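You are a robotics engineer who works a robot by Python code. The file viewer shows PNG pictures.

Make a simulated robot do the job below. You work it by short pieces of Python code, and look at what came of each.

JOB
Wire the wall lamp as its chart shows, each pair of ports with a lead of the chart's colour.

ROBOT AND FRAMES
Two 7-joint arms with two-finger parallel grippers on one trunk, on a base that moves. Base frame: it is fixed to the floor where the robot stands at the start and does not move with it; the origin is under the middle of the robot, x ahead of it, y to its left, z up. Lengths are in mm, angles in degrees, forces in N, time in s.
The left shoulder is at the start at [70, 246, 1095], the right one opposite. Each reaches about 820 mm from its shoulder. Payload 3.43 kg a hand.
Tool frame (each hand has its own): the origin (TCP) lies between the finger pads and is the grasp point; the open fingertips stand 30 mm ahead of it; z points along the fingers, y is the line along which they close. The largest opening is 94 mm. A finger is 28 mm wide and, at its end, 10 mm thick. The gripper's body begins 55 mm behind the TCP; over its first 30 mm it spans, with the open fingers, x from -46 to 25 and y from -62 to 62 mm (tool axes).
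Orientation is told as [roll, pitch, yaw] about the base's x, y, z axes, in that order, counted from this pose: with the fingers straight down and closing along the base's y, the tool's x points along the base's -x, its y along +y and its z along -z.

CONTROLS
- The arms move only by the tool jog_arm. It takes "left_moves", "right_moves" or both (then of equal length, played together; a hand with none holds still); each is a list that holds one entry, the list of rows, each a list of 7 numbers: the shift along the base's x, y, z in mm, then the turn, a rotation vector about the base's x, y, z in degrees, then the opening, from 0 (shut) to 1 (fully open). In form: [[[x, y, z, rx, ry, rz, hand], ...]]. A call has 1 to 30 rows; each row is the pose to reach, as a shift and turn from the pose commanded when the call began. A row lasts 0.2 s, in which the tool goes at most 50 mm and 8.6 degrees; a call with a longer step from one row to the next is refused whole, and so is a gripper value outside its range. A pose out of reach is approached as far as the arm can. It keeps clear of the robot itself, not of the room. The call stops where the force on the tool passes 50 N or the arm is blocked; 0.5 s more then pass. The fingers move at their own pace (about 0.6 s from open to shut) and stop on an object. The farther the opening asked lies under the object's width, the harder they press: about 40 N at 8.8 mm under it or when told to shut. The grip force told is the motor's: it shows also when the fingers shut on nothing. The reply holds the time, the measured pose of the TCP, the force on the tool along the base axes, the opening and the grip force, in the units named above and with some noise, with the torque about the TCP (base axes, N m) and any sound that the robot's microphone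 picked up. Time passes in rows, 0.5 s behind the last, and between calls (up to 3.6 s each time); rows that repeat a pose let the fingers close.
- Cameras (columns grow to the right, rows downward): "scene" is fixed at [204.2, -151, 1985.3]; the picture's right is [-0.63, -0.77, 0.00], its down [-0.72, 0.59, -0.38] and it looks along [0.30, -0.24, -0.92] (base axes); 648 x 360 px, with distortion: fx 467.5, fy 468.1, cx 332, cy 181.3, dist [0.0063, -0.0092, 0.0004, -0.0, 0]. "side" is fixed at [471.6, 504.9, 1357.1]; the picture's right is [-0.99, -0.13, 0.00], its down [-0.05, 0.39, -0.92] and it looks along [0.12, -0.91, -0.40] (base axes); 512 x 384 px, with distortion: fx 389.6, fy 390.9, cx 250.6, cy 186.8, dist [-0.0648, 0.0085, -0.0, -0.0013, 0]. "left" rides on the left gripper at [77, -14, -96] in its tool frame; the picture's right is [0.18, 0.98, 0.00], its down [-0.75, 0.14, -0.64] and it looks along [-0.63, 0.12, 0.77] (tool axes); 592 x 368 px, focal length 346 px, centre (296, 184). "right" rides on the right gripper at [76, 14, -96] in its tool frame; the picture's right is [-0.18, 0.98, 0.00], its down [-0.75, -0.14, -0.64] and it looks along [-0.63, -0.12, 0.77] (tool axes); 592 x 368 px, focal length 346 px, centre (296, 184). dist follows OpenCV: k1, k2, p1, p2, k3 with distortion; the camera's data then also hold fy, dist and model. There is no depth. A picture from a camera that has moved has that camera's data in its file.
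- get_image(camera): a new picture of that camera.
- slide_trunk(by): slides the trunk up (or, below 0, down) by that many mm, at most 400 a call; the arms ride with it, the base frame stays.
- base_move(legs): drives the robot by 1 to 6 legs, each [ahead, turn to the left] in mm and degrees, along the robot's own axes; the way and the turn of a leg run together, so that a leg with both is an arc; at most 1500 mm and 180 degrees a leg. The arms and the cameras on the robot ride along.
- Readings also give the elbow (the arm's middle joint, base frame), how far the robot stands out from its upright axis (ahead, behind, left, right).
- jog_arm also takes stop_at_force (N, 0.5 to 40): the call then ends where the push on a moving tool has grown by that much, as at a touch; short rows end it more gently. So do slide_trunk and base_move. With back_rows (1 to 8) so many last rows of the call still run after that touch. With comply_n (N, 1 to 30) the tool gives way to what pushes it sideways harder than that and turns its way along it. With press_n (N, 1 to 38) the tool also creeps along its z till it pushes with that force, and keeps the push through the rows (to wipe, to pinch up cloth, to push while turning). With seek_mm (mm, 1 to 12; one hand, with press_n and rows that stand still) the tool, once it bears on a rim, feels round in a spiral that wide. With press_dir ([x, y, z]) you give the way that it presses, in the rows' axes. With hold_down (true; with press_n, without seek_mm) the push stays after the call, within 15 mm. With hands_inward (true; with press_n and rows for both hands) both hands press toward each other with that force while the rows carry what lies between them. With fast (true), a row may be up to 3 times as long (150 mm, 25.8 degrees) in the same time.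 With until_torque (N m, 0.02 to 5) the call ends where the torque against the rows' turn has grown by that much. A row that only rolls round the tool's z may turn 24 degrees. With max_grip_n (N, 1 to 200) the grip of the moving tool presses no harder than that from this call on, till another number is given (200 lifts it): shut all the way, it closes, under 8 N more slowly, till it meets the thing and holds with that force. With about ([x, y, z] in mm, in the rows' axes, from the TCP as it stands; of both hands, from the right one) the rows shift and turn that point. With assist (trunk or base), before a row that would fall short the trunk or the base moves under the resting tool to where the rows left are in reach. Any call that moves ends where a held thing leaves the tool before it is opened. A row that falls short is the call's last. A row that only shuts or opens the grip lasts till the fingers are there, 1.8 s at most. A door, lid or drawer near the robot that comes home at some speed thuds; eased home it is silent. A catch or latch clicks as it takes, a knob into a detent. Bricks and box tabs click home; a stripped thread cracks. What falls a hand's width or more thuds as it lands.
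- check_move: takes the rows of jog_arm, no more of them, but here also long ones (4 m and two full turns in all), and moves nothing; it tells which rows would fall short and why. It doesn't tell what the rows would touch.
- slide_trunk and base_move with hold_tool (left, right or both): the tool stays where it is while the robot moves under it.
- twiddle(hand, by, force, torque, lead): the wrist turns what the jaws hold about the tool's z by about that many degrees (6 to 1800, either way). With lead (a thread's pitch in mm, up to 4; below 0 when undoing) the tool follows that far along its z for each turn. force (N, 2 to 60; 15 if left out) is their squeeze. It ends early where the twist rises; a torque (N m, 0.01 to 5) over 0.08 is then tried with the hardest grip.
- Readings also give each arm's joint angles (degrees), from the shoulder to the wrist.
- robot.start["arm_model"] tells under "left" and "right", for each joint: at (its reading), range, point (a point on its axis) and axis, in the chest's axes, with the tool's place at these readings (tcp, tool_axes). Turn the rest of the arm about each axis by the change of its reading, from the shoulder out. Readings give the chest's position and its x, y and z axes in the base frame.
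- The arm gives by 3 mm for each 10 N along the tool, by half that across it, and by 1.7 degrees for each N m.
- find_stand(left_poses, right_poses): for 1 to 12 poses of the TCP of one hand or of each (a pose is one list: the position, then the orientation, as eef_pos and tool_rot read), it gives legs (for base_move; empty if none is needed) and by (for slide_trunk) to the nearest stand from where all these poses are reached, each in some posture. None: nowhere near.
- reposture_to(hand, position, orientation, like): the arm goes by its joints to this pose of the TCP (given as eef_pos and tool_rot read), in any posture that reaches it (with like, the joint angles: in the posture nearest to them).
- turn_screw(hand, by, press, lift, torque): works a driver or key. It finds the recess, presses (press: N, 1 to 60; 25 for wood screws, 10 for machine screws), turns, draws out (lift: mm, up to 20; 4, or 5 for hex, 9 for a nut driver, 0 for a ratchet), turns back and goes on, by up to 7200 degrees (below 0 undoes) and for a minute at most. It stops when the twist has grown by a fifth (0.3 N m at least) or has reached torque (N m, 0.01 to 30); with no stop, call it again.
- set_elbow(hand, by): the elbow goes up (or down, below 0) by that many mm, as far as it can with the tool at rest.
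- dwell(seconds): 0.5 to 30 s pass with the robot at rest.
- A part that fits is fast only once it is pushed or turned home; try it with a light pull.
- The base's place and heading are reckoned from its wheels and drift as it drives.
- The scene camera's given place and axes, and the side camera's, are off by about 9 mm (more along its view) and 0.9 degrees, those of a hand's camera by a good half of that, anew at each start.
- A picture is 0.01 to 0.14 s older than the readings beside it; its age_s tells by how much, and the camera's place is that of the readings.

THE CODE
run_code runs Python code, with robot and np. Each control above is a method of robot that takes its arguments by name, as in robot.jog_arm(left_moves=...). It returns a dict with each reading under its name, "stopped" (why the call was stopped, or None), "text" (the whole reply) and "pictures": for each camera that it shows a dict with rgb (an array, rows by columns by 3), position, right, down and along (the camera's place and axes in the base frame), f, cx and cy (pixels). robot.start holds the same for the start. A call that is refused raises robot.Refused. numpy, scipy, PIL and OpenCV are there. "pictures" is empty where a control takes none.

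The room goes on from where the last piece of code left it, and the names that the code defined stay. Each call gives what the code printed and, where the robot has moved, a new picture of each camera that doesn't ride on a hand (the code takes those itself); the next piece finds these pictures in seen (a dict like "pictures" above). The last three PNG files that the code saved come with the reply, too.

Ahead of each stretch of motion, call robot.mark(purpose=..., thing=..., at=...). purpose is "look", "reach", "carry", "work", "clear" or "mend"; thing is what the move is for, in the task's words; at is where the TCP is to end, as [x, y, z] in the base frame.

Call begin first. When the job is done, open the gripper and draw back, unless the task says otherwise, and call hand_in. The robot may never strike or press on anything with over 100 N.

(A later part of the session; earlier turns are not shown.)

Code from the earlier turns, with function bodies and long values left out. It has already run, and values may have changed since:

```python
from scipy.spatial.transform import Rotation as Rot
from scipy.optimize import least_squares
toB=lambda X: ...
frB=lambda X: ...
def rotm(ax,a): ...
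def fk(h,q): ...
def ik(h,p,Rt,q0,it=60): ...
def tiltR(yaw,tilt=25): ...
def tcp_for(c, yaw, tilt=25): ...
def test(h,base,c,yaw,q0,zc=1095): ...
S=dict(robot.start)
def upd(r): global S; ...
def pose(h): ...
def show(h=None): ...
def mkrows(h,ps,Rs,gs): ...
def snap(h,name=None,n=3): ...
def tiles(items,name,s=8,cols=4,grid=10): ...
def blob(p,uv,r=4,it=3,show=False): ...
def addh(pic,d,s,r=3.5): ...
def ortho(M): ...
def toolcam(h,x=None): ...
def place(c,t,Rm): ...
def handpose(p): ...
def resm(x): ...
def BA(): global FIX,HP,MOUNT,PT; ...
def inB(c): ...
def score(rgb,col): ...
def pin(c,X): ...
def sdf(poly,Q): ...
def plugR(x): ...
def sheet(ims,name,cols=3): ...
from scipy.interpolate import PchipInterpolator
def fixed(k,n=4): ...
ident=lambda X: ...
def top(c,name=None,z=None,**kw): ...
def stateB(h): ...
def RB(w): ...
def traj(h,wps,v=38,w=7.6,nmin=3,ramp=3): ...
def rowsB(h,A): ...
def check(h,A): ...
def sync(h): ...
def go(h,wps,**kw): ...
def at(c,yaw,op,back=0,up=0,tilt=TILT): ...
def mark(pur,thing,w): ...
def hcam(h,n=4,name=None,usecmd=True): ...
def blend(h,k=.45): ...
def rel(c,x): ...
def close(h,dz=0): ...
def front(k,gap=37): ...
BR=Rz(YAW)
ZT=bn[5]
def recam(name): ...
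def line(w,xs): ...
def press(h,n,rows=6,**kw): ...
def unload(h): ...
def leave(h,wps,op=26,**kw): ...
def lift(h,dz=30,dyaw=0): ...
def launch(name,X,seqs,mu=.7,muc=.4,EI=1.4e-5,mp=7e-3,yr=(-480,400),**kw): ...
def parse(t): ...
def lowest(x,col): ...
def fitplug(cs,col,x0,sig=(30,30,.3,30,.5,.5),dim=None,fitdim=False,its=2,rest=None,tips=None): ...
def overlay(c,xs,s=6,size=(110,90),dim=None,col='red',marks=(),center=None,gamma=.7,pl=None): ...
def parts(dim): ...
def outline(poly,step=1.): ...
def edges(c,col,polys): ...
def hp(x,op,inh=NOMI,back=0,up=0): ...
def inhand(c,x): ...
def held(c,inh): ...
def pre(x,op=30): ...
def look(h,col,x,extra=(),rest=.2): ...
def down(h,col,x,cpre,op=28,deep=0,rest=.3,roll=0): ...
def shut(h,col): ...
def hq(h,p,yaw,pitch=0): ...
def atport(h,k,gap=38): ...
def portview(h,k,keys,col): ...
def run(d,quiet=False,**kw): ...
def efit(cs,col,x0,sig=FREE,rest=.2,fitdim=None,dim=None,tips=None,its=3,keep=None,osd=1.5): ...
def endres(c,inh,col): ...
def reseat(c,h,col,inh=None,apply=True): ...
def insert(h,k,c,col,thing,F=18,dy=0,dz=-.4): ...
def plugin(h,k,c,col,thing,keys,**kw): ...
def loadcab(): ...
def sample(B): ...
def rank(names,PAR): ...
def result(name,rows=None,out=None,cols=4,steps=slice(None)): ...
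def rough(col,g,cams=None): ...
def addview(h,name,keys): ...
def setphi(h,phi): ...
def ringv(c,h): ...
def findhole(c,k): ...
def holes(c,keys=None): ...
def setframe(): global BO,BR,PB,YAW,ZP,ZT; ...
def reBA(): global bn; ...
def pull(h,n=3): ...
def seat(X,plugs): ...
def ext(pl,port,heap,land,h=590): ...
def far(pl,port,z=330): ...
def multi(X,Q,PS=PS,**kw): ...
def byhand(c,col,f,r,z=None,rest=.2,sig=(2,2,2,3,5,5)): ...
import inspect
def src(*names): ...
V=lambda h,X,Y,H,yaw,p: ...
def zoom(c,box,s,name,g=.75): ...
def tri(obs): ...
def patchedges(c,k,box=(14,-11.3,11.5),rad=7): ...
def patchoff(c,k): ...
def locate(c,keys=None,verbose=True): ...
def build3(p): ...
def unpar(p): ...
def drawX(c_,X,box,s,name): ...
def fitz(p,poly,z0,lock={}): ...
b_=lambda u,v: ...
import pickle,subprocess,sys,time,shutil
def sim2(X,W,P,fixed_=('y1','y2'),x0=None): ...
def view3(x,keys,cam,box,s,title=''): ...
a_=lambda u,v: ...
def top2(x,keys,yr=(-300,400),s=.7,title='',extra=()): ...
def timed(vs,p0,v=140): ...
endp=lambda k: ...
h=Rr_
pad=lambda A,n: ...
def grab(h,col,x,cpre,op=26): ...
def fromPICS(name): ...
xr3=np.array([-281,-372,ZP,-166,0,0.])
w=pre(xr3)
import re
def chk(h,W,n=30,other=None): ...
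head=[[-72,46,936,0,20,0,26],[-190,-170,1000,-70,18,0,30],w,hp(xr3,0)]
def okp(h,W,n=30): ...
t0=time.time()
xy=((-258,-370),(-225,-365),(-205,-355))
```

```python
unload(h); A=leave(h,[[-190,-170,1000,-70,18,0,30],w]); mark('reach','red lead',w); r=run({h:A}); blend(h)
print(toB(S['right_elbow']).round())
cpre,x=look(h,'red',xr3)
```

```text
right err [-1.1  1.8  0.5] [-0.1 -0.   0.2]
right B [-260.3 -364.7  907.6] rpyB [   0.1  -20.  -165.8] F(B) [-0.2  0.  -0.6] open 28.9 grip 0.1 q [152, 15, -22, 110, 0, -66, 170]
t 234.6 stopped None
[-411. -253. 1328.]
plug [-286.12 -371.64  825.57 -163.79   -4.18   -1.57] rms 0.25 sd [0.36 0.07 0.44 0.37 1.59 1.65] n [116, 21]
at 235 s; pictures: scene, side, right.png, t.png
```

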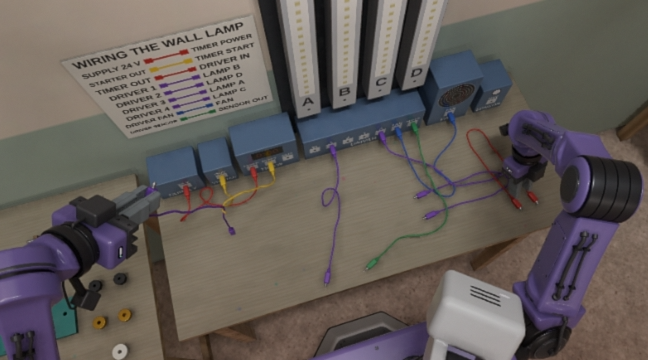

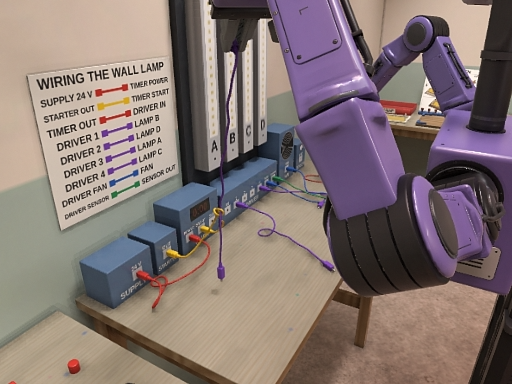

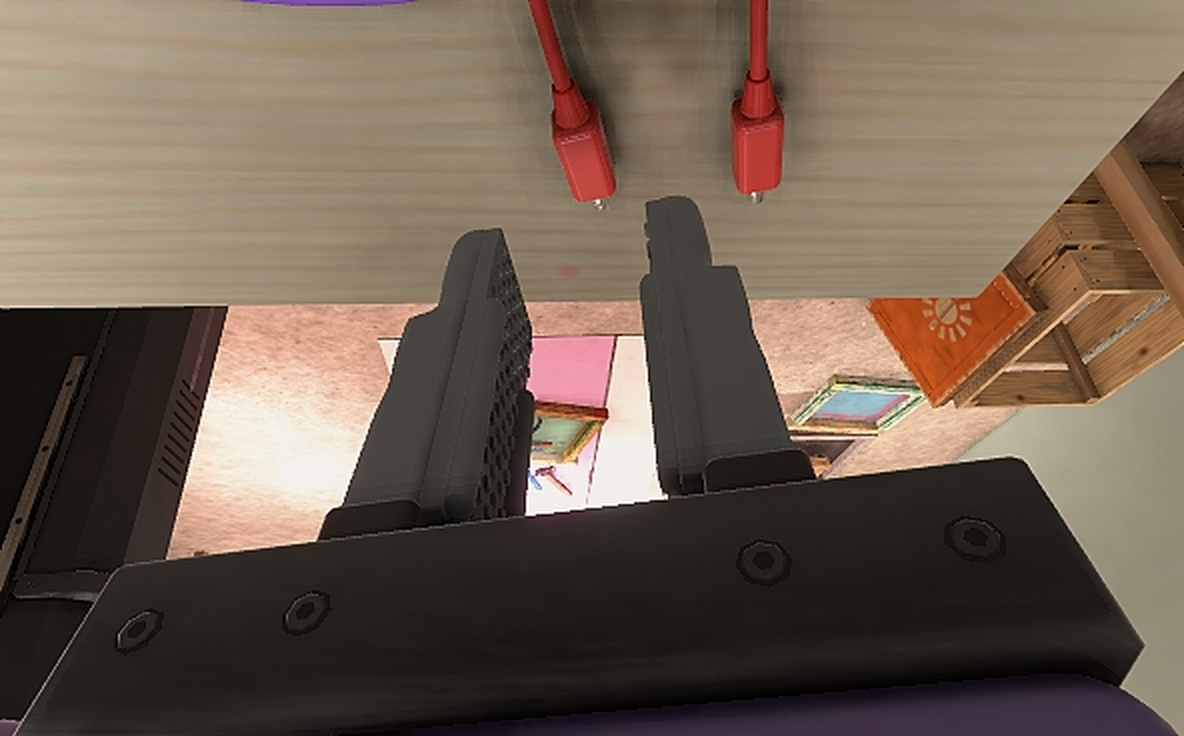

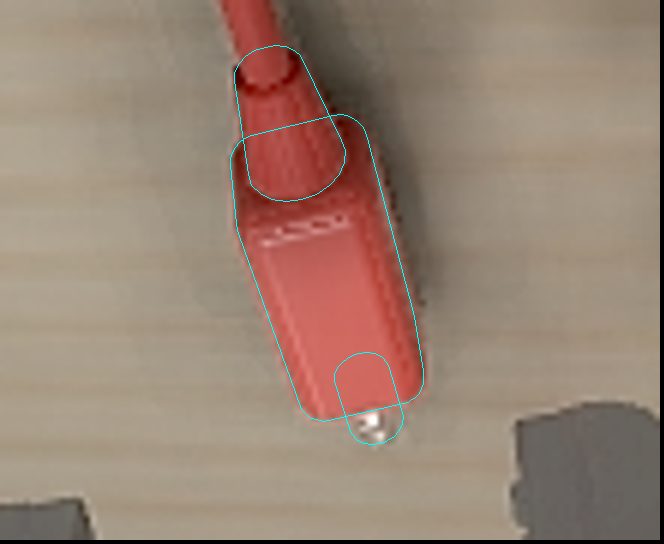

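```python
x[4]=-2.5; x[2]=825.2; x[0]-=.3
c,x2,ok=grab(h,'red',x,cpre)
print(S['right_joint angles'],toB(S['right_elbow']).round())
am=robot.start['arm_model']['right']; print({k:(v if k!='joints' else None) for k,v in am.items()} if isinstance(am,dict) else am)
if isinstance(am,dict) and 'joints' in am: print(am['joints'])
```

```text
plug [-288.23 -371.17  825.35 -163.76   -2.71   -2.15] rms 0.31 sd [0.44 0.08 0.39 0.23 0.87 1.01] offs [ 1.1  -2.65] | in hand [-1.   31.02 20.52] side 1.4 skew 0.1 F [-1.3, -0.7, 0.4] None
opening 12.2 40.2
held
[143.3, 8.8, -26.7, 113.7, 8.4, -49.7, 153.3] [-373. -227. 1307.]
{'at': [152.04, 5.78, -104.1, 107.66, 56.27, -90.74, -86.85], 'range': [[-66.0, 170.0], [-23.0, 147.0], [-147.0, 147.0], [2.0, 144.0], [-164.0, 164.0], [-164.0, 164.0], [-172.0, 172.0]], 'point': [[69.9, -176.8, 0.1], [69.9, -246.0, 0.1], [110.4, -254.8, 76.5], [197.2, -303.8, 255.4], [166.3, -410.4, 254.8], [77.5, -612.6, 200.3], [77.5, -612.7, 145.3]], 'axis': [[0.0, -1.0, 0.0002], [0.8833, -0.0001, -0.4688], [0.4664, -0.1006, 0.8788], [0.8452, -0.2424, -0.4763], [-0.3902, -0.8889, -0.2399], [-0.8646, -0.0481, -0.5001], [0.0, -0.0006, -1.0]], 'slides': [False, False, False, False, False, False, False], 'tcp': [77.5, -612.7, 10.3], 'tool_axes': [[-1.0, -0.0002, 0.0], [-0.0002, 1.0, -0.0006], [0.0, -0.0006, -1.0]]}
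at 237 s; pictures: scene, side, g.png
```

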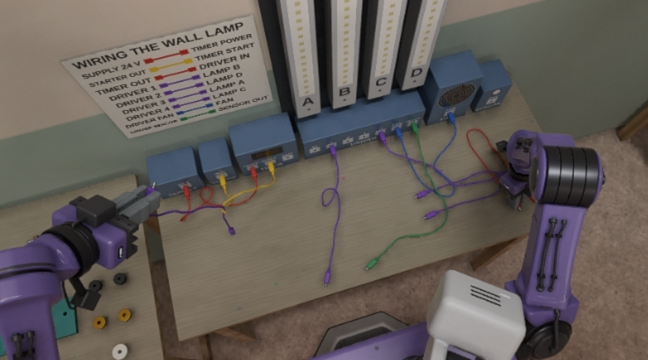

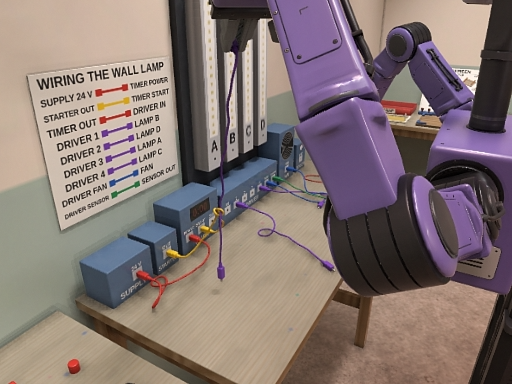

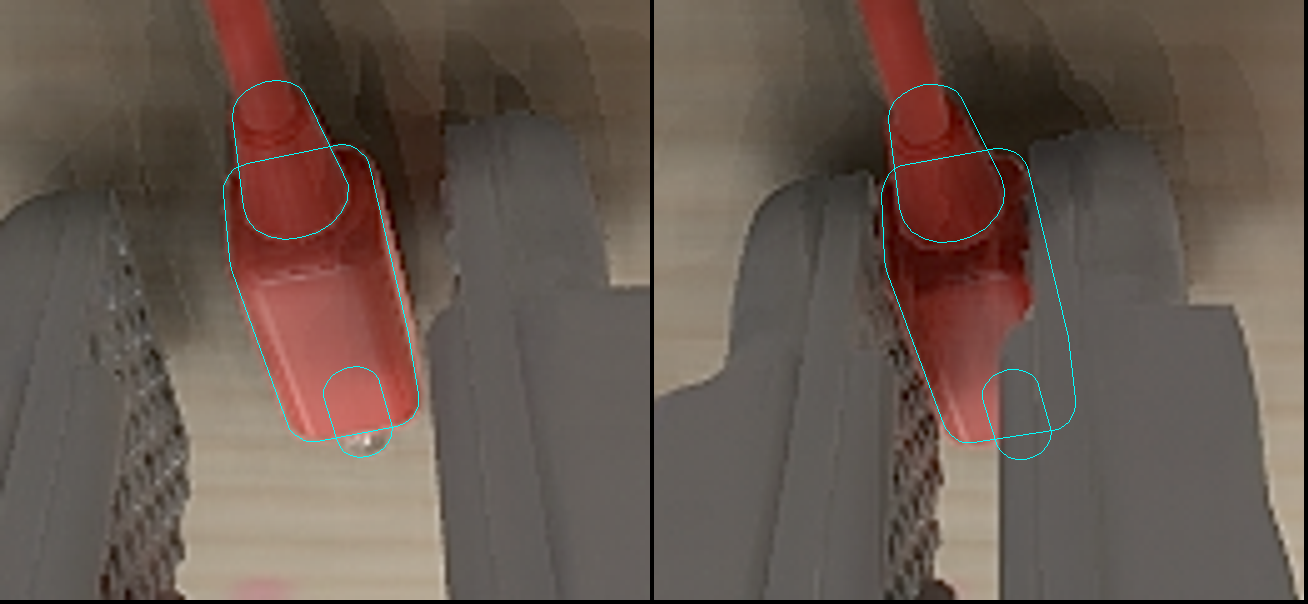

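```python
xy=((-260,-370),(-228,-365),(-208,-355))
tail=[V(h,-205,-200,600,-15,33),V(h,-195,-50,520,0,30),V(h,-150,60,380,0,15),V(h,-90,150,180,0,3),atport(h,'tout')]
for ys,ps in [((-100,-40,-10),(-5,15,35)),((-130,-100,-60),(-15,-15,20)),((-120,-70,-20),(-18,-8,30)),((-60,10,30),(0,15,30)),((-60,20,40),(-10,10,35)),((-40,30,50),(0,25,40))]:
    W=[lift(h,25)]+[V(h,*p,H,y,q) for p,H,y,q in zip(xy,(170,380,600),ys,ps)]
    print(ys,ps,okp(h,W),okp(h,W+tail))
```

```text
(-100, -40, -10) (-5, 15, 35) z272b z274b
(-130, -100, -60) (-15, -15, 20) ok z622b
(-120, -70, -20) (-18, -8, 30) z461b z466b
(-60, 10, 30) (0, 15, 30) z211b z201b
(-60, 20, 40) (-10, 10, 35) z271b z306b
(-40, 30, 50) (0, 25, 40) z201b z218b
at 237 s; pictures: scene, side
```

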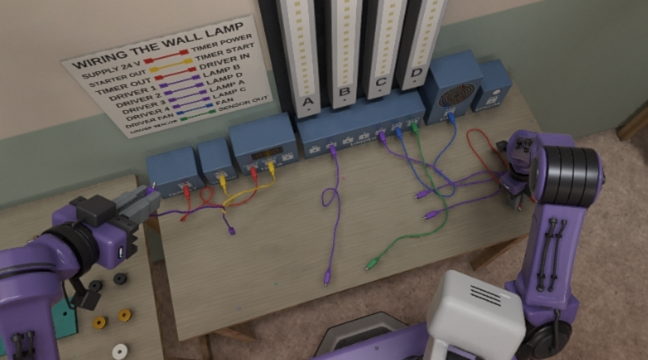

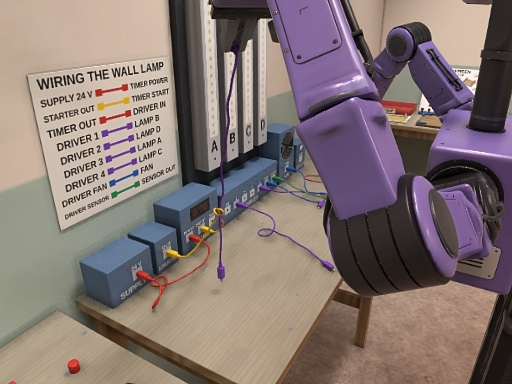

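```python
W=[lift(h,25)]+[V(h,*p,H,y,q) for p,H,y,q in zip(xy,(170,380,600),(-130,-100,-65),(-15,-15,16))]
for t_ in [[(-195,-200,590,-65,16),(-185,-50,520,-55,16),(-150,60,380,-30,10)],
           [(-180,-200,590,-70,10),(-175,-50,520,-65,8),(-140,60,380,-40,5)],
           [(-170,-200,590,-55,20),(-170,-50,520,-35,20),(-140,60,380,-15,12)],
           [(-195,-200,580,-80,8),(-195,-50,520,-75,5),(-150,60,380,-45,0)]]:
    tl=[V(h,*q) for q in t_]+[V(h,-90,150,180,-10,3),atport(h,'tout')]
    print(t_,okp(h,W),okp(h,W+tl))
```

```text
[(-195, -200, 590, -65, 16), (-185, -50, 520, -55, 16), (-150, 60, 380, -30, 10)] ok z616b
[(-180, -200, 590, -70, 10), (-175, -50, 520, -65, 8), (-140, 60, 380, -40, 5)] ok z586b
[(-170, -200, 590, -55, 20), (-170, -50, 520, -35, 20), (-140, 60, 380, -15, 12)] ok z615b
[(-195, -200, 580, -80, 8), (-195, -50, 520, -75, 5), (-150, 60, 380, -45, 0)] ok z609j
at 237 s; pictures: scene, side
```

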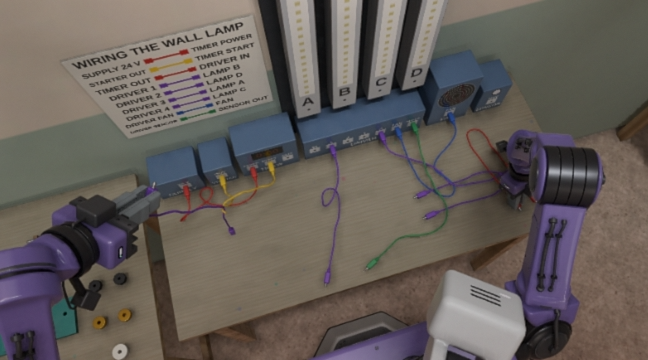

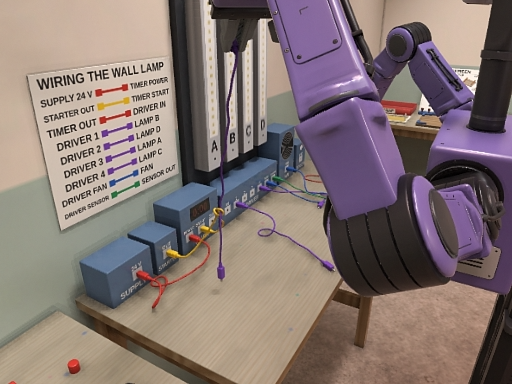

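```python
W=[lift(h,25),V(h,-265,-370,160,-80,0)]; print(okp(h,W))
mark('carry','red lead',atport(h,'tout')); r=go(h,W,v=30); blend(h); print(toB(S['right_elbow']).round())
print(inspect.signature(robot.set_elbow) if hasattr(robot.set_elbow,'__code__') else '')
def fk(hh,q):
    am=robot.start['arm_model'][hh]; Rm=np.eye(3); t=np.zeros(3); P=[]
    for a,p,ax,qq in zip(am['at'],am['point'],am['axis'],q):
        p=np.array(p); ax=np.array(ax)/np.linalg.norm(ax); P.append(Rm@p+t); Q=Rot.from_rotvec(ax*(qq-a),degrees=True).as_matrix(); t=t+Rm@(p-Q@p); Rm=Rm@Q
    C=np.array(S['chest position']); Ax=np.array(S['chest axes']).T
    return C+Ax@(Rm@am['tcp']+t),Ax@Rm@np.array(am['tool_axes']).T,np.array([toB(C+Ax@p) for p in P])
p,Rm,P_=fk(h,S['right_joint angles']); print(toB(p),P_.round())
```

```text
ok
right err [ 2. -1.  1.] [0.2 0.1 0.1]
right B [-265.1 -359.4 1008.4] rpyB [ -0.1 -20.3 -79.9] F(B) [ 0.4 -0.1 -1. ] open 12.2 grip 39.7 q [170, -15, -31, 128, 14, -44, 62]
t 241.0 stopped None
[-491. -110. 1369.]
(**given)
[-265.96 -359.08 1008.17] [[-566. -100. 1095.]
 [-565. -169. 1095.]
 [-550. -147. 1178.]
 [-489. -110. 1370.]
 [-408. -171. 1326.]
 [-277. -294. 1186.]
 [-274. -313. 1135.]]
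at 241 s; pictures: scene, side
```

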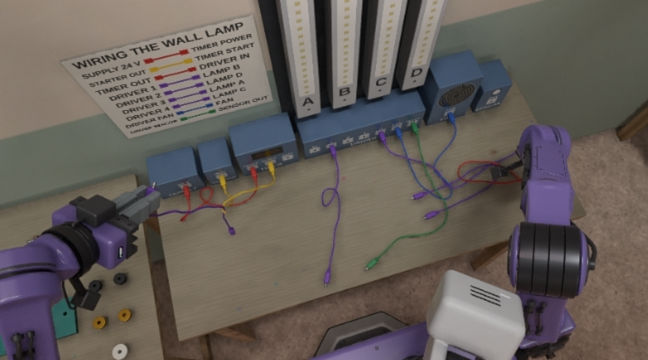

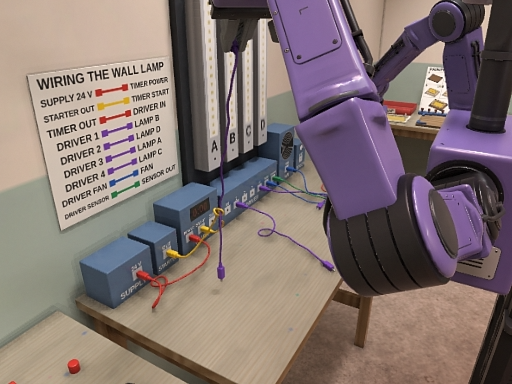

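```python
def ik(hh,w,q0,fix3=None,wq=1e-3):
    am=robot.start['arm_model'][hh]; lo,hi=np.array(am['range']).T; P=frB(w[:3]); Rm=RB(w)
    def f(q):
        p,R_,_=fk(hh,q); return np.r_[p-P,Rot.from_matrix(R_@Rm.T).as_rotvec(degrees=True)*4,(q-q0)*wq,[] if fix3 is None else [q[2]-fix3]]
    s=least_squares(f,np.clip(q0,lo+.1,hi-.1),bounds=(lo,hi)); return s.x,np.linalg.norm(s.fun[:6])
q0=np.array(S['right_joint angles'])
for tgt in [(-240,-368,300,-50,10),(-232,-365,370,-40,15),(-245,-368,260,-30,10)]:
    wt=V(h,*tgt)
    for q3 in (30,55,80):
        q,e=ik(h,wt,np.array([150,40,q3,115,-30,-100,110.]),q3)
        path=np.array([toB(fk(h,q0+(q-q0)*t)[0]) for t in np.linspace(0,1,21)]); ln=path[0]+np.linspace(0,1,21)[:,None]*(path[-1]-path[0])
        k=np.linalg.norm(path-ln,axis=1).argmax()
        print(tgt,q.round(),round(e,1),'elbow',fk(h,q)[2][3].round(),'dev',(path-ln)[k].round(),'minz',path[:,2].min().round())
```

```text
(-240, -368, 300, -50, 10) [ 170.   86.   48.  123.  -29. -157.  145.] 4.2 elbow [-537. -456. 1136.] dev [-61. 134. -86.] minz 959.0
(-240, -368, 300, -50, 10) [ 164.   87.   55.  124.  -27. -160.  147.] 0.0 elbow [-537. -457. 1131.] dev [-63. 147. -91.] minz 954.0
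(-240, -368, 300, -50, 10) [ 140.   87.   80.  124.  -24. -164.  151.] 0.5 elbow [-533. -457. 1125.] dev [ -76.  190. -111.] minz 931.0
(-232, -365, 370, -40, 15) [ 170.   80.   56.  117.  -31. -152.  128.] 5.5 elbow [-535. -450. 1167.] dev [ -35.  144. -101.] minz 965.0
(-232, -365, 370, -40, 15) [ 170.   81.   57.  117.  -30. -153.  129.] 0.5 elbow [-536. -451. 1163.] dev [ -36.  147. -102.] minz 965.0
(-232, -365, 370, -40, 15) [ 149.   82.   80.  117.  -23. -163.  137.] 0.0 elbow [-524. -452. 1152.] dev [ -51.  189. -119.] minz 946.0
(-245, -368, 260, -30, 10) [ 170.  102.   50.  131.  -40. -151.  117.] 4.6 elbow [-552. -457. 1055.] dev [-66. 146. -85.] minz 947.0
(-245, -368, 260, -30, 10) [ 166.  102.   55.  131.  -41. -150.  115.] 0.0 elbow [-557. -457. 1055.] dev [-64. 156. -90.] minz 943.0
(-245, -368, 260, -30, 10) [ 139.  100.   80.  131.  -45. -139.  108.] 0.0 elbow [-575. -460. 1076.] dev [ -62.  208. -112.] minz 916.0
at 241 s; pictures: none, as the robot has not moved
```

```python
def selfm(hh,w,q0,q3s):
    q=q0.copy(); P=frB(w[:3]); Rm=RB(w)
    for q3 in q3s:
        f=lambda q:(lambda p,R_,_:np.r_[p-P,Rot.from_matrix(R_@Rm.T).as_rotvec(degrees=True)*4,q[2]-q3])(*fk(hh,q))
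        s=least_squares(f,q); q=s.x; print(q.round(),round(np.linalg.norm(s.fun),1),fk(hh,q)[2][3].round())
selfm(h,stateB(h),q0,[-40,-31,-20,-10,0,10,20,35,50,65,80])
```

```text
[159. -29. -40. 129.  43. -48.  41.] 0.0 [-452.  -47. 1334.]
[169. -16. -31. 129.  16. -43.  61.] 0.0 [-487. -105. 1368.]
[182.  12. -20. 129. -28. -54. 103.] 0.0 [-548. -240. 1377.]
[ 197.   57.  -13.  128.  -49. -100.  141.] 2.8 [-582. -416. 1248.]
[ 197.   63.  -10.  128.  -49. -109.  146.] 11.7 [-574. -430. 1224.]
[ 185.   98.   15.  127.  -15. -180.  199.] 9.2 [-533. -457. 1065.]
[ 178.   99.   22.  128.  -15. -180.  198.] 3.8 [-538. -457. 1060.]
[ 165.   97.   35.  129.    4. -198.  216.] 0.0 [-546. -459. 1070.]
[ 149.   95.   50.  129.   12. -205.  223.] 0.0 [-550. -460. 1082.]
[ 133.   94.   65.  129.   16. -209.  227.] 0.0 [-553. -460. 1089.]
[ 118.   94.   80.  129.   19. -211.  229.] 0.0 [-555. -460. 1095.]
at 241 s; pictures: none, as the robot has not moved
```

```python
def jac(hh,q):
    p,Rm,_=fk(hh,q); J=np.zeros((6,7))
    for i in range(7):
        d=np.zeros(7); d[i]=.01; p2,R2,_=fk(hh,q+d); J[:3,i]=(p2-p)/.01; J[3:,i]=Rot.from_matrix(R2@Rm.T).as_rotvec(degrees=True)*4/.01
    return p,Rm,J
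def follow(hh,A,q):
    q=np.array(q,float); out=[]
    for w_ in A:
        for it in range(2):
            p,Rm,J=jac(hh,q); e=np.r_[frB(w_[:3])-p,Rot.from_matrix(RB(w_)@Rm.T).as_rotvec(degrees=True)*4]; q=q+J.T@np.linalg.solve(J@J.T+1e-3*np.eye(6),e)
        out.append(q.copy())
    return np.array(out)
wa=np.array([-276.5,-367.7,853.7,-163.8,17.5,0,0]); wb=stateB(h); Aline=wa+np.linspace(0,1,20)[:,None]*(wb-wa)
print(follow(h,Aline,[143.3,8.8,-26.7,113.7,8.4,-49.7,153.3])[-1].round(),q0)
rng=np.random.default_rng(0); good=[]; t0=time.time()
end=[V(h,-150,60,380,-5,12),V(h,-90,150,180,0,3)]
while time.time()-t0<100:
    vs=[(rng.uniform(-230,-170),rng.uniform(-400,-350),380,rng.uniform(-110,-30),rng.uniform(-25,0)),(rng.uniform(-210,-130),rng.uniform(-380,-330),610,rng.uniform(-90,10),rng.uniform(0,30)),
        (rng.uniform(-170,-90),-190,rng.uniform(590,660),rng.uniform(-60,40),rng.uniform(10,45)),(rng.uniform(-170,-110),-50,530,rng.uniform(-40,40),rng.uniform(5,35))]
    res=okp(h,[V(h,*q) for q in vs]+end)
    if res=='ok': good.append(np.round(vs)); print(np.round(vs).tolist())
print(len(good))
```

```text
[181.  10. -21. 129. -26. -53. 100.] [169.6 -14.8 -30.6 128.5  14.2 -43.5  62.2]
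0
at 241 s; pictures: scene, side
```

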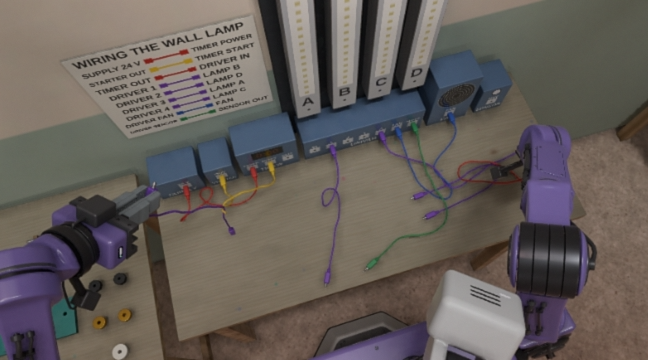

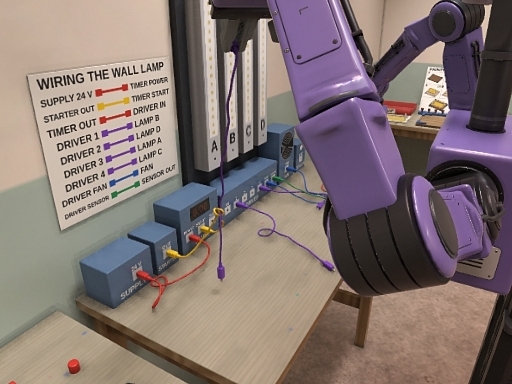

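```python
def followL(hh,A,q):
    am=robot.start['arm_model'][hh]; lo,hi=np.array(am['range']).T; q=np.array(q,float); out=[]
    for w_ in A:
        for it in range(3):
            p,Rm,J=jac(hh,q); e=np.r_[frB(w_[:3])-p,Rot.from_matrix(RB(w_)@Rm.T).as_rotvec(degrees=True)*4]; dq=J.T@np.linalg.solve(J@J.T+1e-3*np.eye(6),e)
            bad=(q+dq>hi)|(q+dq<lo)
            if bad.any():
                d0=np.where(bad,np.clip(q+dq,lo,hi)-q,0); J2=J*~bad; dq=d0+J2.T@np.linalg.solve(J2@J2.T+1e-1*np.eye(6),e-J@d0)
            q=np.clip(q+dq,lo,hi)
        out.append(q.copy())
    return np.array(out)
print(followL(h,Aline,[143.3,8.8,-26.7,113.7,8.4,-49.7,153.3])[-1].round())
for vs in [[(-245,-368,260,-85,-14),(-225,-365,400,-85,-16),(-205,-355,600,-65,12)],
           [(-240,-368,260,-80,-18),(-215,-365,400,-75,-20),(-195,-360,600,-55,8)],
           [(-235,-372,260,-80,-12),(-205,-375,400,-70,-12),(-185,-375,600,-40,15)]]:
    W=[V(h,*q) for q in vs]; Q=followL(h,traj(h,W),q0); print(okp(h,W),Q[::3].round().tolist(),fk(h,Q[-1])[2][[3,5]].round())
```

```text
[170. -14. -30. 129.  13. -43.  63.]
ok [[170.0, -15.0, -32.0, 126.0, 18.0, -48.0, 62.0], [170.0, -13.0, -40.0, 107.0, 36.0, -81.0, 66.0], [170.0, -10.0, -41.0, 87.0, 45.0, -107.0, 80.0], [168.0, -5.0, -39.0, 63.0, 52.0, -130.0, 92.0], [167.0, -7.0, -39.0, 47.0, 46.0, -131.0, 81.0]] [[-478. -150. 1372.]
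 [-256. -247. 1604.]]
ok [[170.0, -14.0, -32.0, 126.0, 17.0, -48.0, 61.0], [170.0, -8.0, -39.0, 106.0, 36.0, -83.0, 62.0], [169.0, -5.0, -38.0, 84.0, 45.0, -109.0, 75.0], [167.0, 0.0, -35.0, 59.0, 53.0, -134.0, 86.0], [165.0, -0.0, -34.0, 40.0, 50.0, -137.0, 78.0]] [[-469. -181. 1370.]
 [-256. -273. 1612.]]
ok [[170.0, -14.0, -32.0, 126.0, 17.0, -48.0, 61.0], [170.0, -12.0, -38.0, 107.0, 33.0, -78.0, 63.0], [170.0, -7.0, -38.0, 85.0, 39.0, -102.0, 68.0], [170.0, -3.0, -35.0, 63.0, 42.0, -119.0, 67.0], [170.0, -6.0, -42.0, 53.0, 45.0, -114.0, 47.0]] [[-495. -152. 1377.]
 [-284. -292. 1598.]]
at 241 s; pictures: scene, side
```

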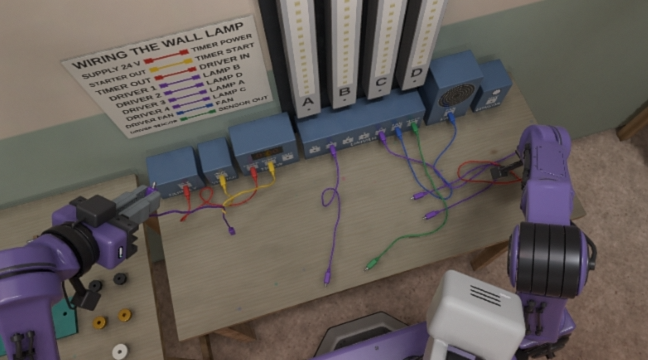

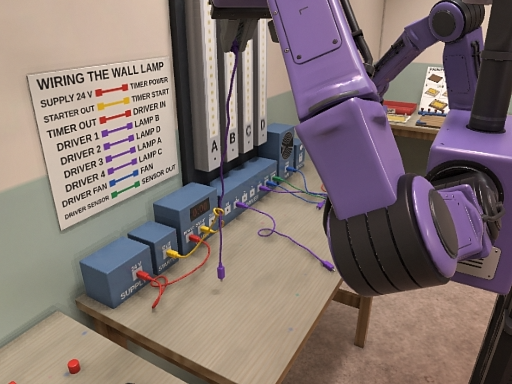

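```python
class Arm:
    def __init__(s,hh):
        am=robot.start['arm_model'][hh]; s.at=np.array(am['at']); s.P=np.array(am['point']); s.A=np.array(am['axis']); s.A/=np.linalg.norm(s.A,axis=1)[:,None]
        s.K=np.array([np.cross(np.eye(3),a) for a in s.A]); s.K2=s.K@s.K; s.tcp=np.array(am['tcp']); s.R0=np.array(am['tool_axes']).T; s.lo,s.hi=np.array(am['range']).T
        s.Rb=BR.T@np.array(S['chest axes']).T; s.tb=toB(np.array(S['chest position']))
    def fk(s,q):
        a=np.radians(q-s.at); Q=np.eye(3)+np.sin(a)[:,None,None]*s.K+(1-np.cos(a))[:,None,None]*s.K2; Rm=s.Rb; t=s.tb; P=[];A=[]
        for i in range(7):
            p=Rm@s.P[i]+t; P.append(p); A.append(Rm@s.A[i]); Rm=Rm@Q[i]; t=p-Rm@s.P[i]
        return Rm@s.tcp+t,Rm@s.R0,np.array(P),np.array(A)
    def follow(s,W,q):
        q=np.array(q,float); out=[]
        for w_ in W:
            Rt=BR.T@RB(w_)
            for it in range(2):
                p,Rm,P,A=s.fk(q); J=np.r_[np.cross(A,p-P).T*np.pi/180,A.T*4]; E=Rt@Rm.T; e=np.r_[w_[:3]-p,np.array([E[2,1]-E[1,2],E[0,2]-E[2,0],E[1,0]-E[0,1]])*.5*180/np.pi*4]
                dq=J.T@np.linalg.solve(J@J.T+1e-2*np.eye(6),e); bad=(q+dq>s.hi)|(q+dq<s.lo)
                if bad.any():
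                    d0=np.where(bad,np.clip(q+dq,s.lo,s.hi)-q,0); J2=J*~bad; dq=d0+J2.T@np.linalg.solve(J2@J2.T+1e-1*np.eye(6),e-J@d0)
                q=np.clip(q+dq,s.lo,s.hi)
            p,Rm,P,A=s.fk(q); out.append(np.r_[q,P[3],np.linalg.norm(w_[:3]-p)+200*np.linalg.norm(Rm-Rt)])
        return np.array(out)
ar=Arm(h); vs=[(-240,-368,260,-80,-18),(-215,-365,400,-75,-20),(-195,-360,600,-55,8)]
W=[V(h,*q) for q in vs]; Q=ar.follow(traj(h,W),q0); qt=Q[-1,:7]; print(Q[-1].round())
for tgt in [(-190,-150,600,-25,28),(-185,-60,560,-15,28),(-190,-200,620,-40,25)]:
    wt=V(h,*tgt)
    for q3 in (25,45,65):
        q,e=ik(h,wt,np.array([165,10,q3,60,-20,-140,110.]),q3)
        path=np.array([ar.fk(qt+(q-qt)*t)[0] for t in np.linspace(0,1,21)]); ln=path[0]+np.linspace(0,1,21)[:,None]*(path[-1]-path[0])
        k=np.linalg.norm(path-ln,axis=1).argmax()
        print(tgt,q.round(),round(e,1),'elbow',ar.fk(q)[2][3].round(),'dev',(path-ln)[k].round(),'minz',path[:,2].min().round(),'maxX',path[:,0].max().round())
```

```text
[ 166.   -1.  -34.   37.   47. -134.   73. -469. -181. 1370.    0.]
(-190, -150, 600, -25, 28) [ 170.   26.   64.   73.  -25. -131.  103.] 10.0 elbow [-505. -274. 1360.] dev [ 52. -26. -84.] minz 1359.0 maxX -151.0
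(-190, -150, 600, -25, 28) [ 170.   28.   65.   75.  -26. -131.  104.] 4.9 elbow [-506. -280. 1358.] dev [ 54. -26. -88.] minz 1355.0 maxX -151.0
(-190, -150, 600, -25, 28) [ 170.   29.   66.   76.  -26. -131.  105.] 0.3 elbow [-507. -284. 1356.] dev [ 56. -25. -91.] minz 1351.0 maxX -151.0
(-185, -60, 560, -15, 28) [ 170.   23.   65.   81.  -27. -115.   99.] 8.8 elbow [-505. -257. 1366.] dev [ 66. -38. -83.] minz 1337.0 maxX -135.0
(-185, -60, 560, -15, 28) [ 170.   24.   66.   83.  -28. -116.  100.] 4.4 elbow [-505. -261. 1365.] dev [ 67. -38. -85.] minz 1335.0 maxX -136.0
(-185, -60, 560, -15, 28) [ 170.   25.   67.   84.  -28. -116.  101.] 0.3 elbow [-506. -264. 1364.] dev [ 69. -37. -88.] minz 1332.0 maxX -137.0
(-190, -200, 620, -40, 25) [ 170.   17.   52.   56.  -14. -143.  109.] 14.8 elbow [-498. -231. 1372.] dev [ 32. -14. -52.] minz 1403.0 maxX -168.0
(-190, -200, 620, -40, 25) [ 170.   21.   57.   61.  -17. -144.  113.] 4.8 elbow [-501. -249. 1368.] dev [ 37. -15. -63.] minz 1390.0 maxX -167.0
(-190, -200, 620, -40, 25) [ 167.   24.   65.   63.  -17. -151.  120.] 0.0 elbow [-490. -263. 1360.] dev [ 43.  -9. -77.] minz 1376.0 maxX -163.0
at 241 s; pictures: none, as the robot has not moved
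```

```python
from scipy.optimize import differential_evolution
def mk(z):
    return [(-240,-368,260,-80,-18),(-215,-365,400,-75,-20),(z[0],z[1],z[2],z[3],z[4]),(z[5],z[6],z[7],z[8],z[9]),(z[10],-50,z[11],z[12],z[13]),(-150,60,380,0,12)]
qm=ar.follow(traj(h,[V(h,*q) for q in mk(np.zeros(14))[:2]]),q0)[-1,:7]
def cost(z,ret=False):
    Wp=np.array([V(h,*q) for q in mk(z)[1:]]); t=np.arange(len(Wp)); A=PchipInterpolator(t,Wp)(np.linspace(0,t[-1],25))
    Q=ar.follow(A,qm)
    if ret: return Q
    return 3*np.clip(Q[:,8]+150,0,None).max()+5*Q[:,10].max()+np.clip(45-Q[-1,2],0,None)+.3*np.abs(np.diff(Wp[:,3])).sum()+.3*np.abs(np.diff(Wp[:,4])).sum()+2*np.clip(np.abs(Q[:,5]).max()-150,0,None)+.03*np.linalg.norm(np.diff(Wp[:,:3],axis=0),axis=1).sum()
bd=[(-215,-150),(-380,-330),(590,660),(-100,10),(-5,35),(-210,-100),(-300,-150),(580,680),(-110,50),(-5,45),(-200,-110),(520,620),(-70,50),(0,40)]
t0=time.time(); de=differential_evolution(cost,bd,popsize=5,maxiter=70,seed=1,polish=False,callback=lambda *a,**k:time.time()-t0>120)
print(time.time()-t0,de.fun,np.round(mk(de.x)).tolist()); print(cost(de.x,True)[::2].round())
print(okp(h,[V(h,*q) for q in mk(de.x)]))
```

```text
106.50468254089355 359.95982679014065 [[-240.0, -368.0, 260.0, -80.0, -18.0], [-215.0, -365.0, 400.0, -75.0, -20.0], [-190.0, -369.0, 630.0, -69.0, 16.0], [-173.0, -180.0, 596.0, -63.0, 17.0], [-127.0, -50.0, 528.0, -65.0, 18.0], [-150.0, 60.0, 380.0, 0.0, 12.0]]
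[[ 169.   -3.  -37.   77.   48. -118.   79. -487. -174. 1376.    0.]
 [ 167.   -5.  -38.   57.   46. -127.   83. -478. -162. 1373.    0.]
 [ 161.   -2.  -39.   34.   46. -136.   86. -451. -175. 1363.    0.]
 [ 154.    3.  -36.   14.   52. -149.   93. -419. -200. 1345.    1.]
 [ 161.   -7.  -38.   31.   47. -136.   84. -449. -152. 1362.    1.]
 [ 165.  -17.  -35.   41.   49. -133.   87. -470. -101. 1362.    0.]
 [ 167.  -23.  -29.   43.   52. -135.   95. -477.  -70. 1354.    0.]
 [ 165.  -23.  -18.   39.   49. -140.  107. -467.  -65. 1349.    0.]
 [ 158.  -23.   -9.   31.   48. -147.  121. -440.  -61. 1334.    0.]
 [ 156.  -23.    4.   30.   41. -150.  132. -429.  -54. 1325.    0.]
 [ 166.  -22.   15.   49.   24. -126.  116. -473.  -52. 1345.    1.]
 [ 168.   -3.   44.   73.   -7. -104.  106. -487. -132. 1373.    1.]
 [ 165.   12.   54.   93.  -23.  -82.   83. -476. -205. 1370.    0.]]
z653j
at 241 s; pictures: scene, side
```

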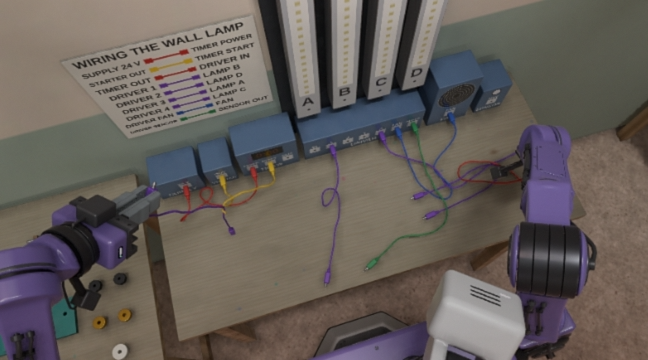

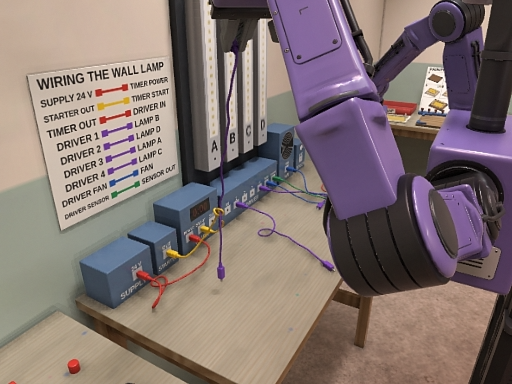

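```python
W=[V(h,-243,-368,260,-80,-16),V(h,-220,-365,400,-75,-20),V(h,-212,-363,460,-70,-13)]; print(okp(h,W))
mark('carry','red lead',atport(h,'tout')); r=go(h,W,v=25); blend(h)
sd=fixed('SD',4); zoom(sd,(260,60,420,240),8,'side.png'); sc=fixed('SC',4); zoom(sc,(380,100,600,250),7,'z.png')
```

```text
ok
right err [ 0.8 -0.6  1.5] [ 0.2 -0.1 -0.1]
right B [-212.9 -358.8 1310.8] rpyB [  0.1  -7.4 -70.1] F(B) [ 0.9 -0.5 -0.2] open 11.6 grip 40.0 q [166, -6, -43, 66, 55, -126, 77]
t 244.4 stopped None
at 245 s; pictures: scene, side, side.png, z.png
```

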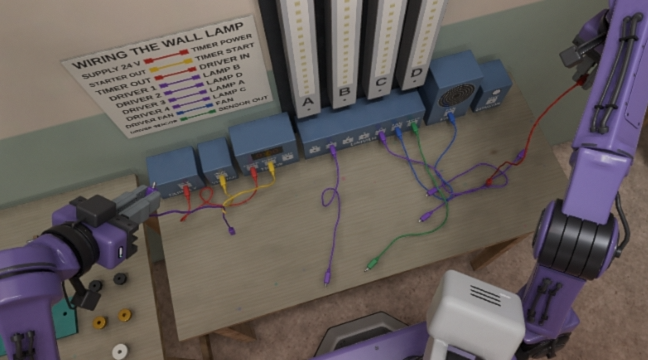

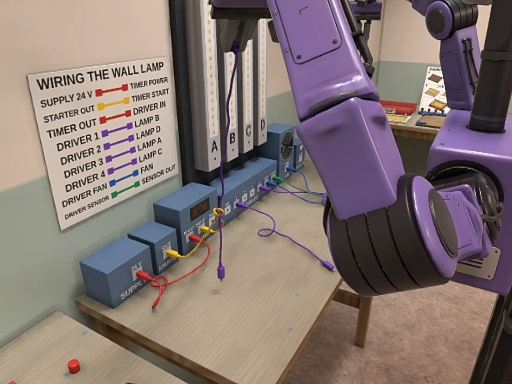

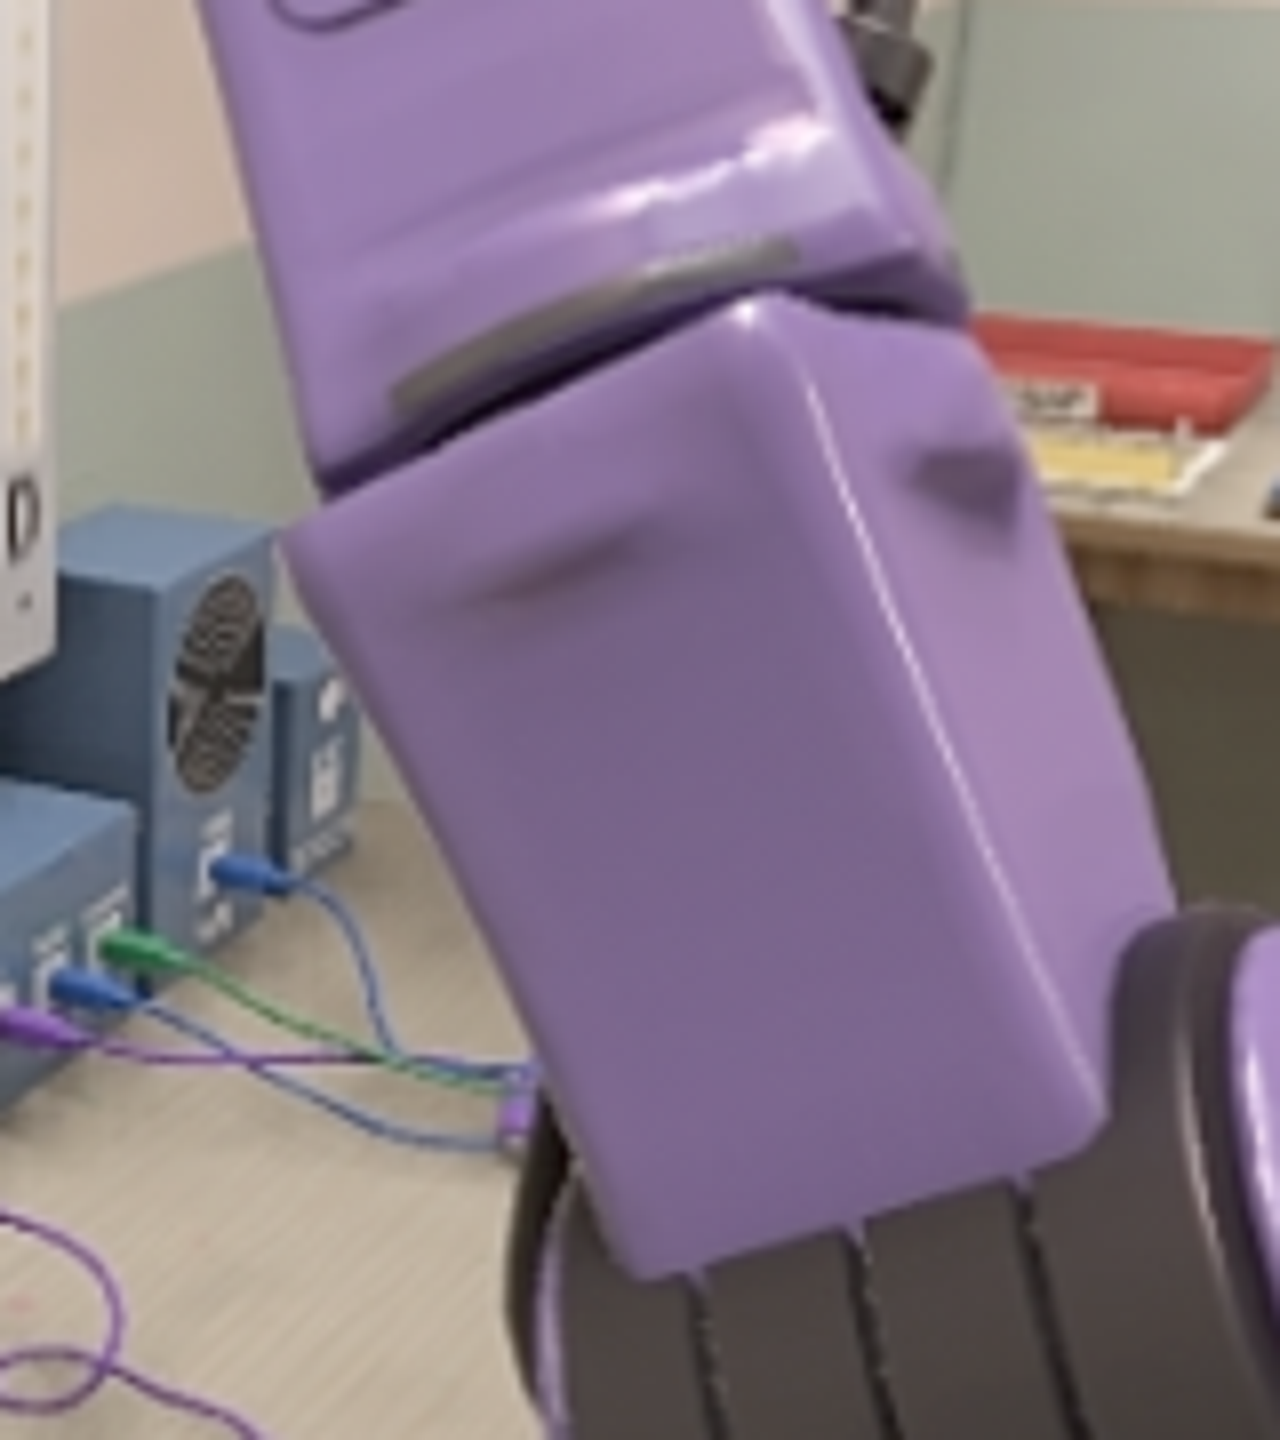

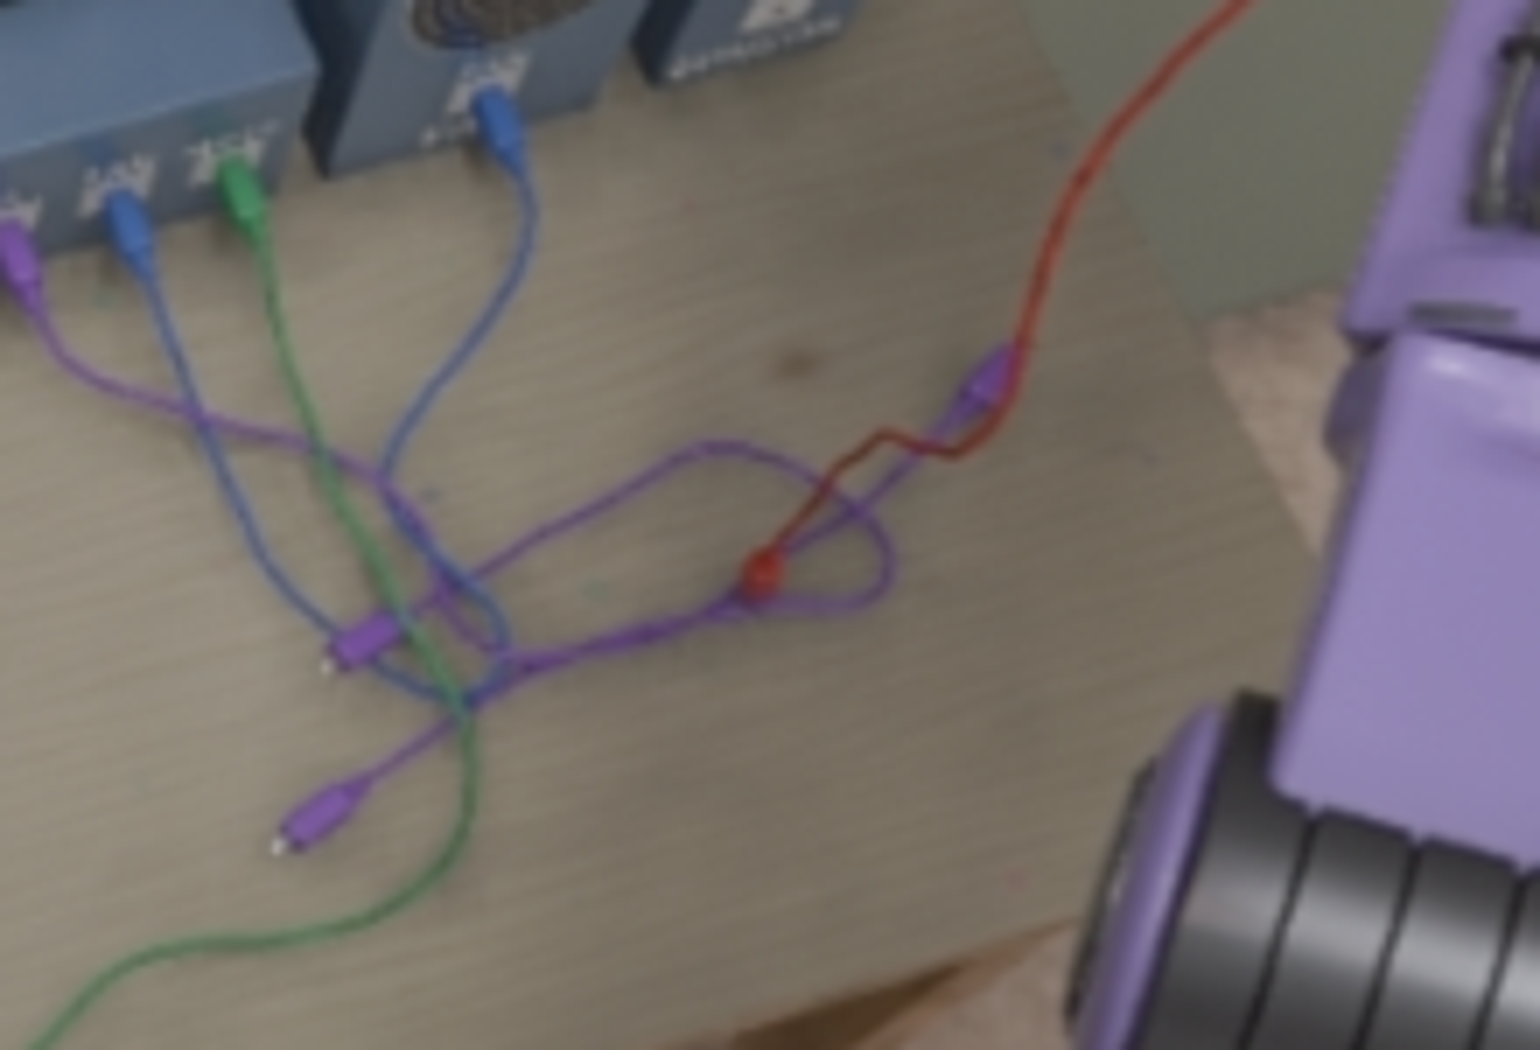

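```python
W=[V(h,-203,-360,540,-63,0),V(h,-195,-355,612,-57,11)]; print(okp(h,W))
r=go(h,W,v=25); blend(h)
sc=fixed('SC',2); zoom(sc,(380,60,640,250),6,'z.png')
ar=Arm(h); qt=np.array(S['right_joint angles'])
for tgt in [(-195,-170,625,-30,27),(-190,-120,615,-25,28),(-190,-200,630,-35,27)]:
    wt=V(h,*tgt)
    for q3 in (62,70):
        q,e=ik(h,wt,np.array([165,10,q3,60,-20,-140,110.]),q3)
        path=np.array([ar.fk(qt+(q-qt)*t)[0] for t in np.linspace(0,1,21)]); ln=path[0]+np.linspace(0,1,21)[:,None]*(path[-1]-path[0])
        k=np.linalg.norm(path-ln,axis=1).argmax()
        print(tgt,q.round(),round(e,1),'elbow',ar.fk(q)[2][3].round(),'dev',(path-ln)[k].round(),'minz',path[:,2].min().round(),'maxX',path[:,0].max().round())
```

```text
ok
right err [ 2.4  1.5 -1.4] [0.  0.  0.1]
right B [-201.9 -339.2 1455.2] rpyB [  0.  -31.5 -56.9] F(B) [0.6 0.2 0. ] open 11.6 grip 39.7 q [164, -4, -41, 36, 52, -133, 72]
t 246.9 stopped None
(-195, -170, 625, -30, 27) [ 170.   25.   65.   67.  -22. -139.  107.] 0.8 elbow [-505. -265. 1362.] dev [ 53. -24. -90.] minz 1369.0 maxX -155.0
(-195, -170, 625, -30, 27) [ 167.   26.   70.   67.  -22. -144.  112.] 0.0 elbow [-494. -270. 1358.] dev [ 57. -18. -99.] minz 1361.0 maxX -151.0
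(-190, -120, 615, -25, 28) [ 170.   22.   65.   69.  -23. -132.  105.] 0.9 elbow [-504. -251. 1367.] dev [ 59. -30. -89.] minz 1365.0 maxX -147.0
(-190, -120, 615, -25, 28) [ 167.   23.   70.   70.  -24. -136.  108.] 0.0 elbow [-495. -256. 1363.] dev [ 63. -25. -97.] minz 1357.0 maxX -144.0
(-190, -200, 630, -35, 27) [ 170.   25.   62.   64.  -23. -141.  108.] 0.0 elbow [-503. -265. 1362.] dev [ 46. -22. -86.] minz 1376.0 maxX -159.0
(-190, -200, 630, -35, 27) [ 166.   27.   70.   64.  -23. -149.  115.] 0.0 elbow [-487. -272. 1355.] dev [ 52. -13. -98.] minz 1364.0 maxX -153.0
at 247 s; pictures: scene, side, z.png
```

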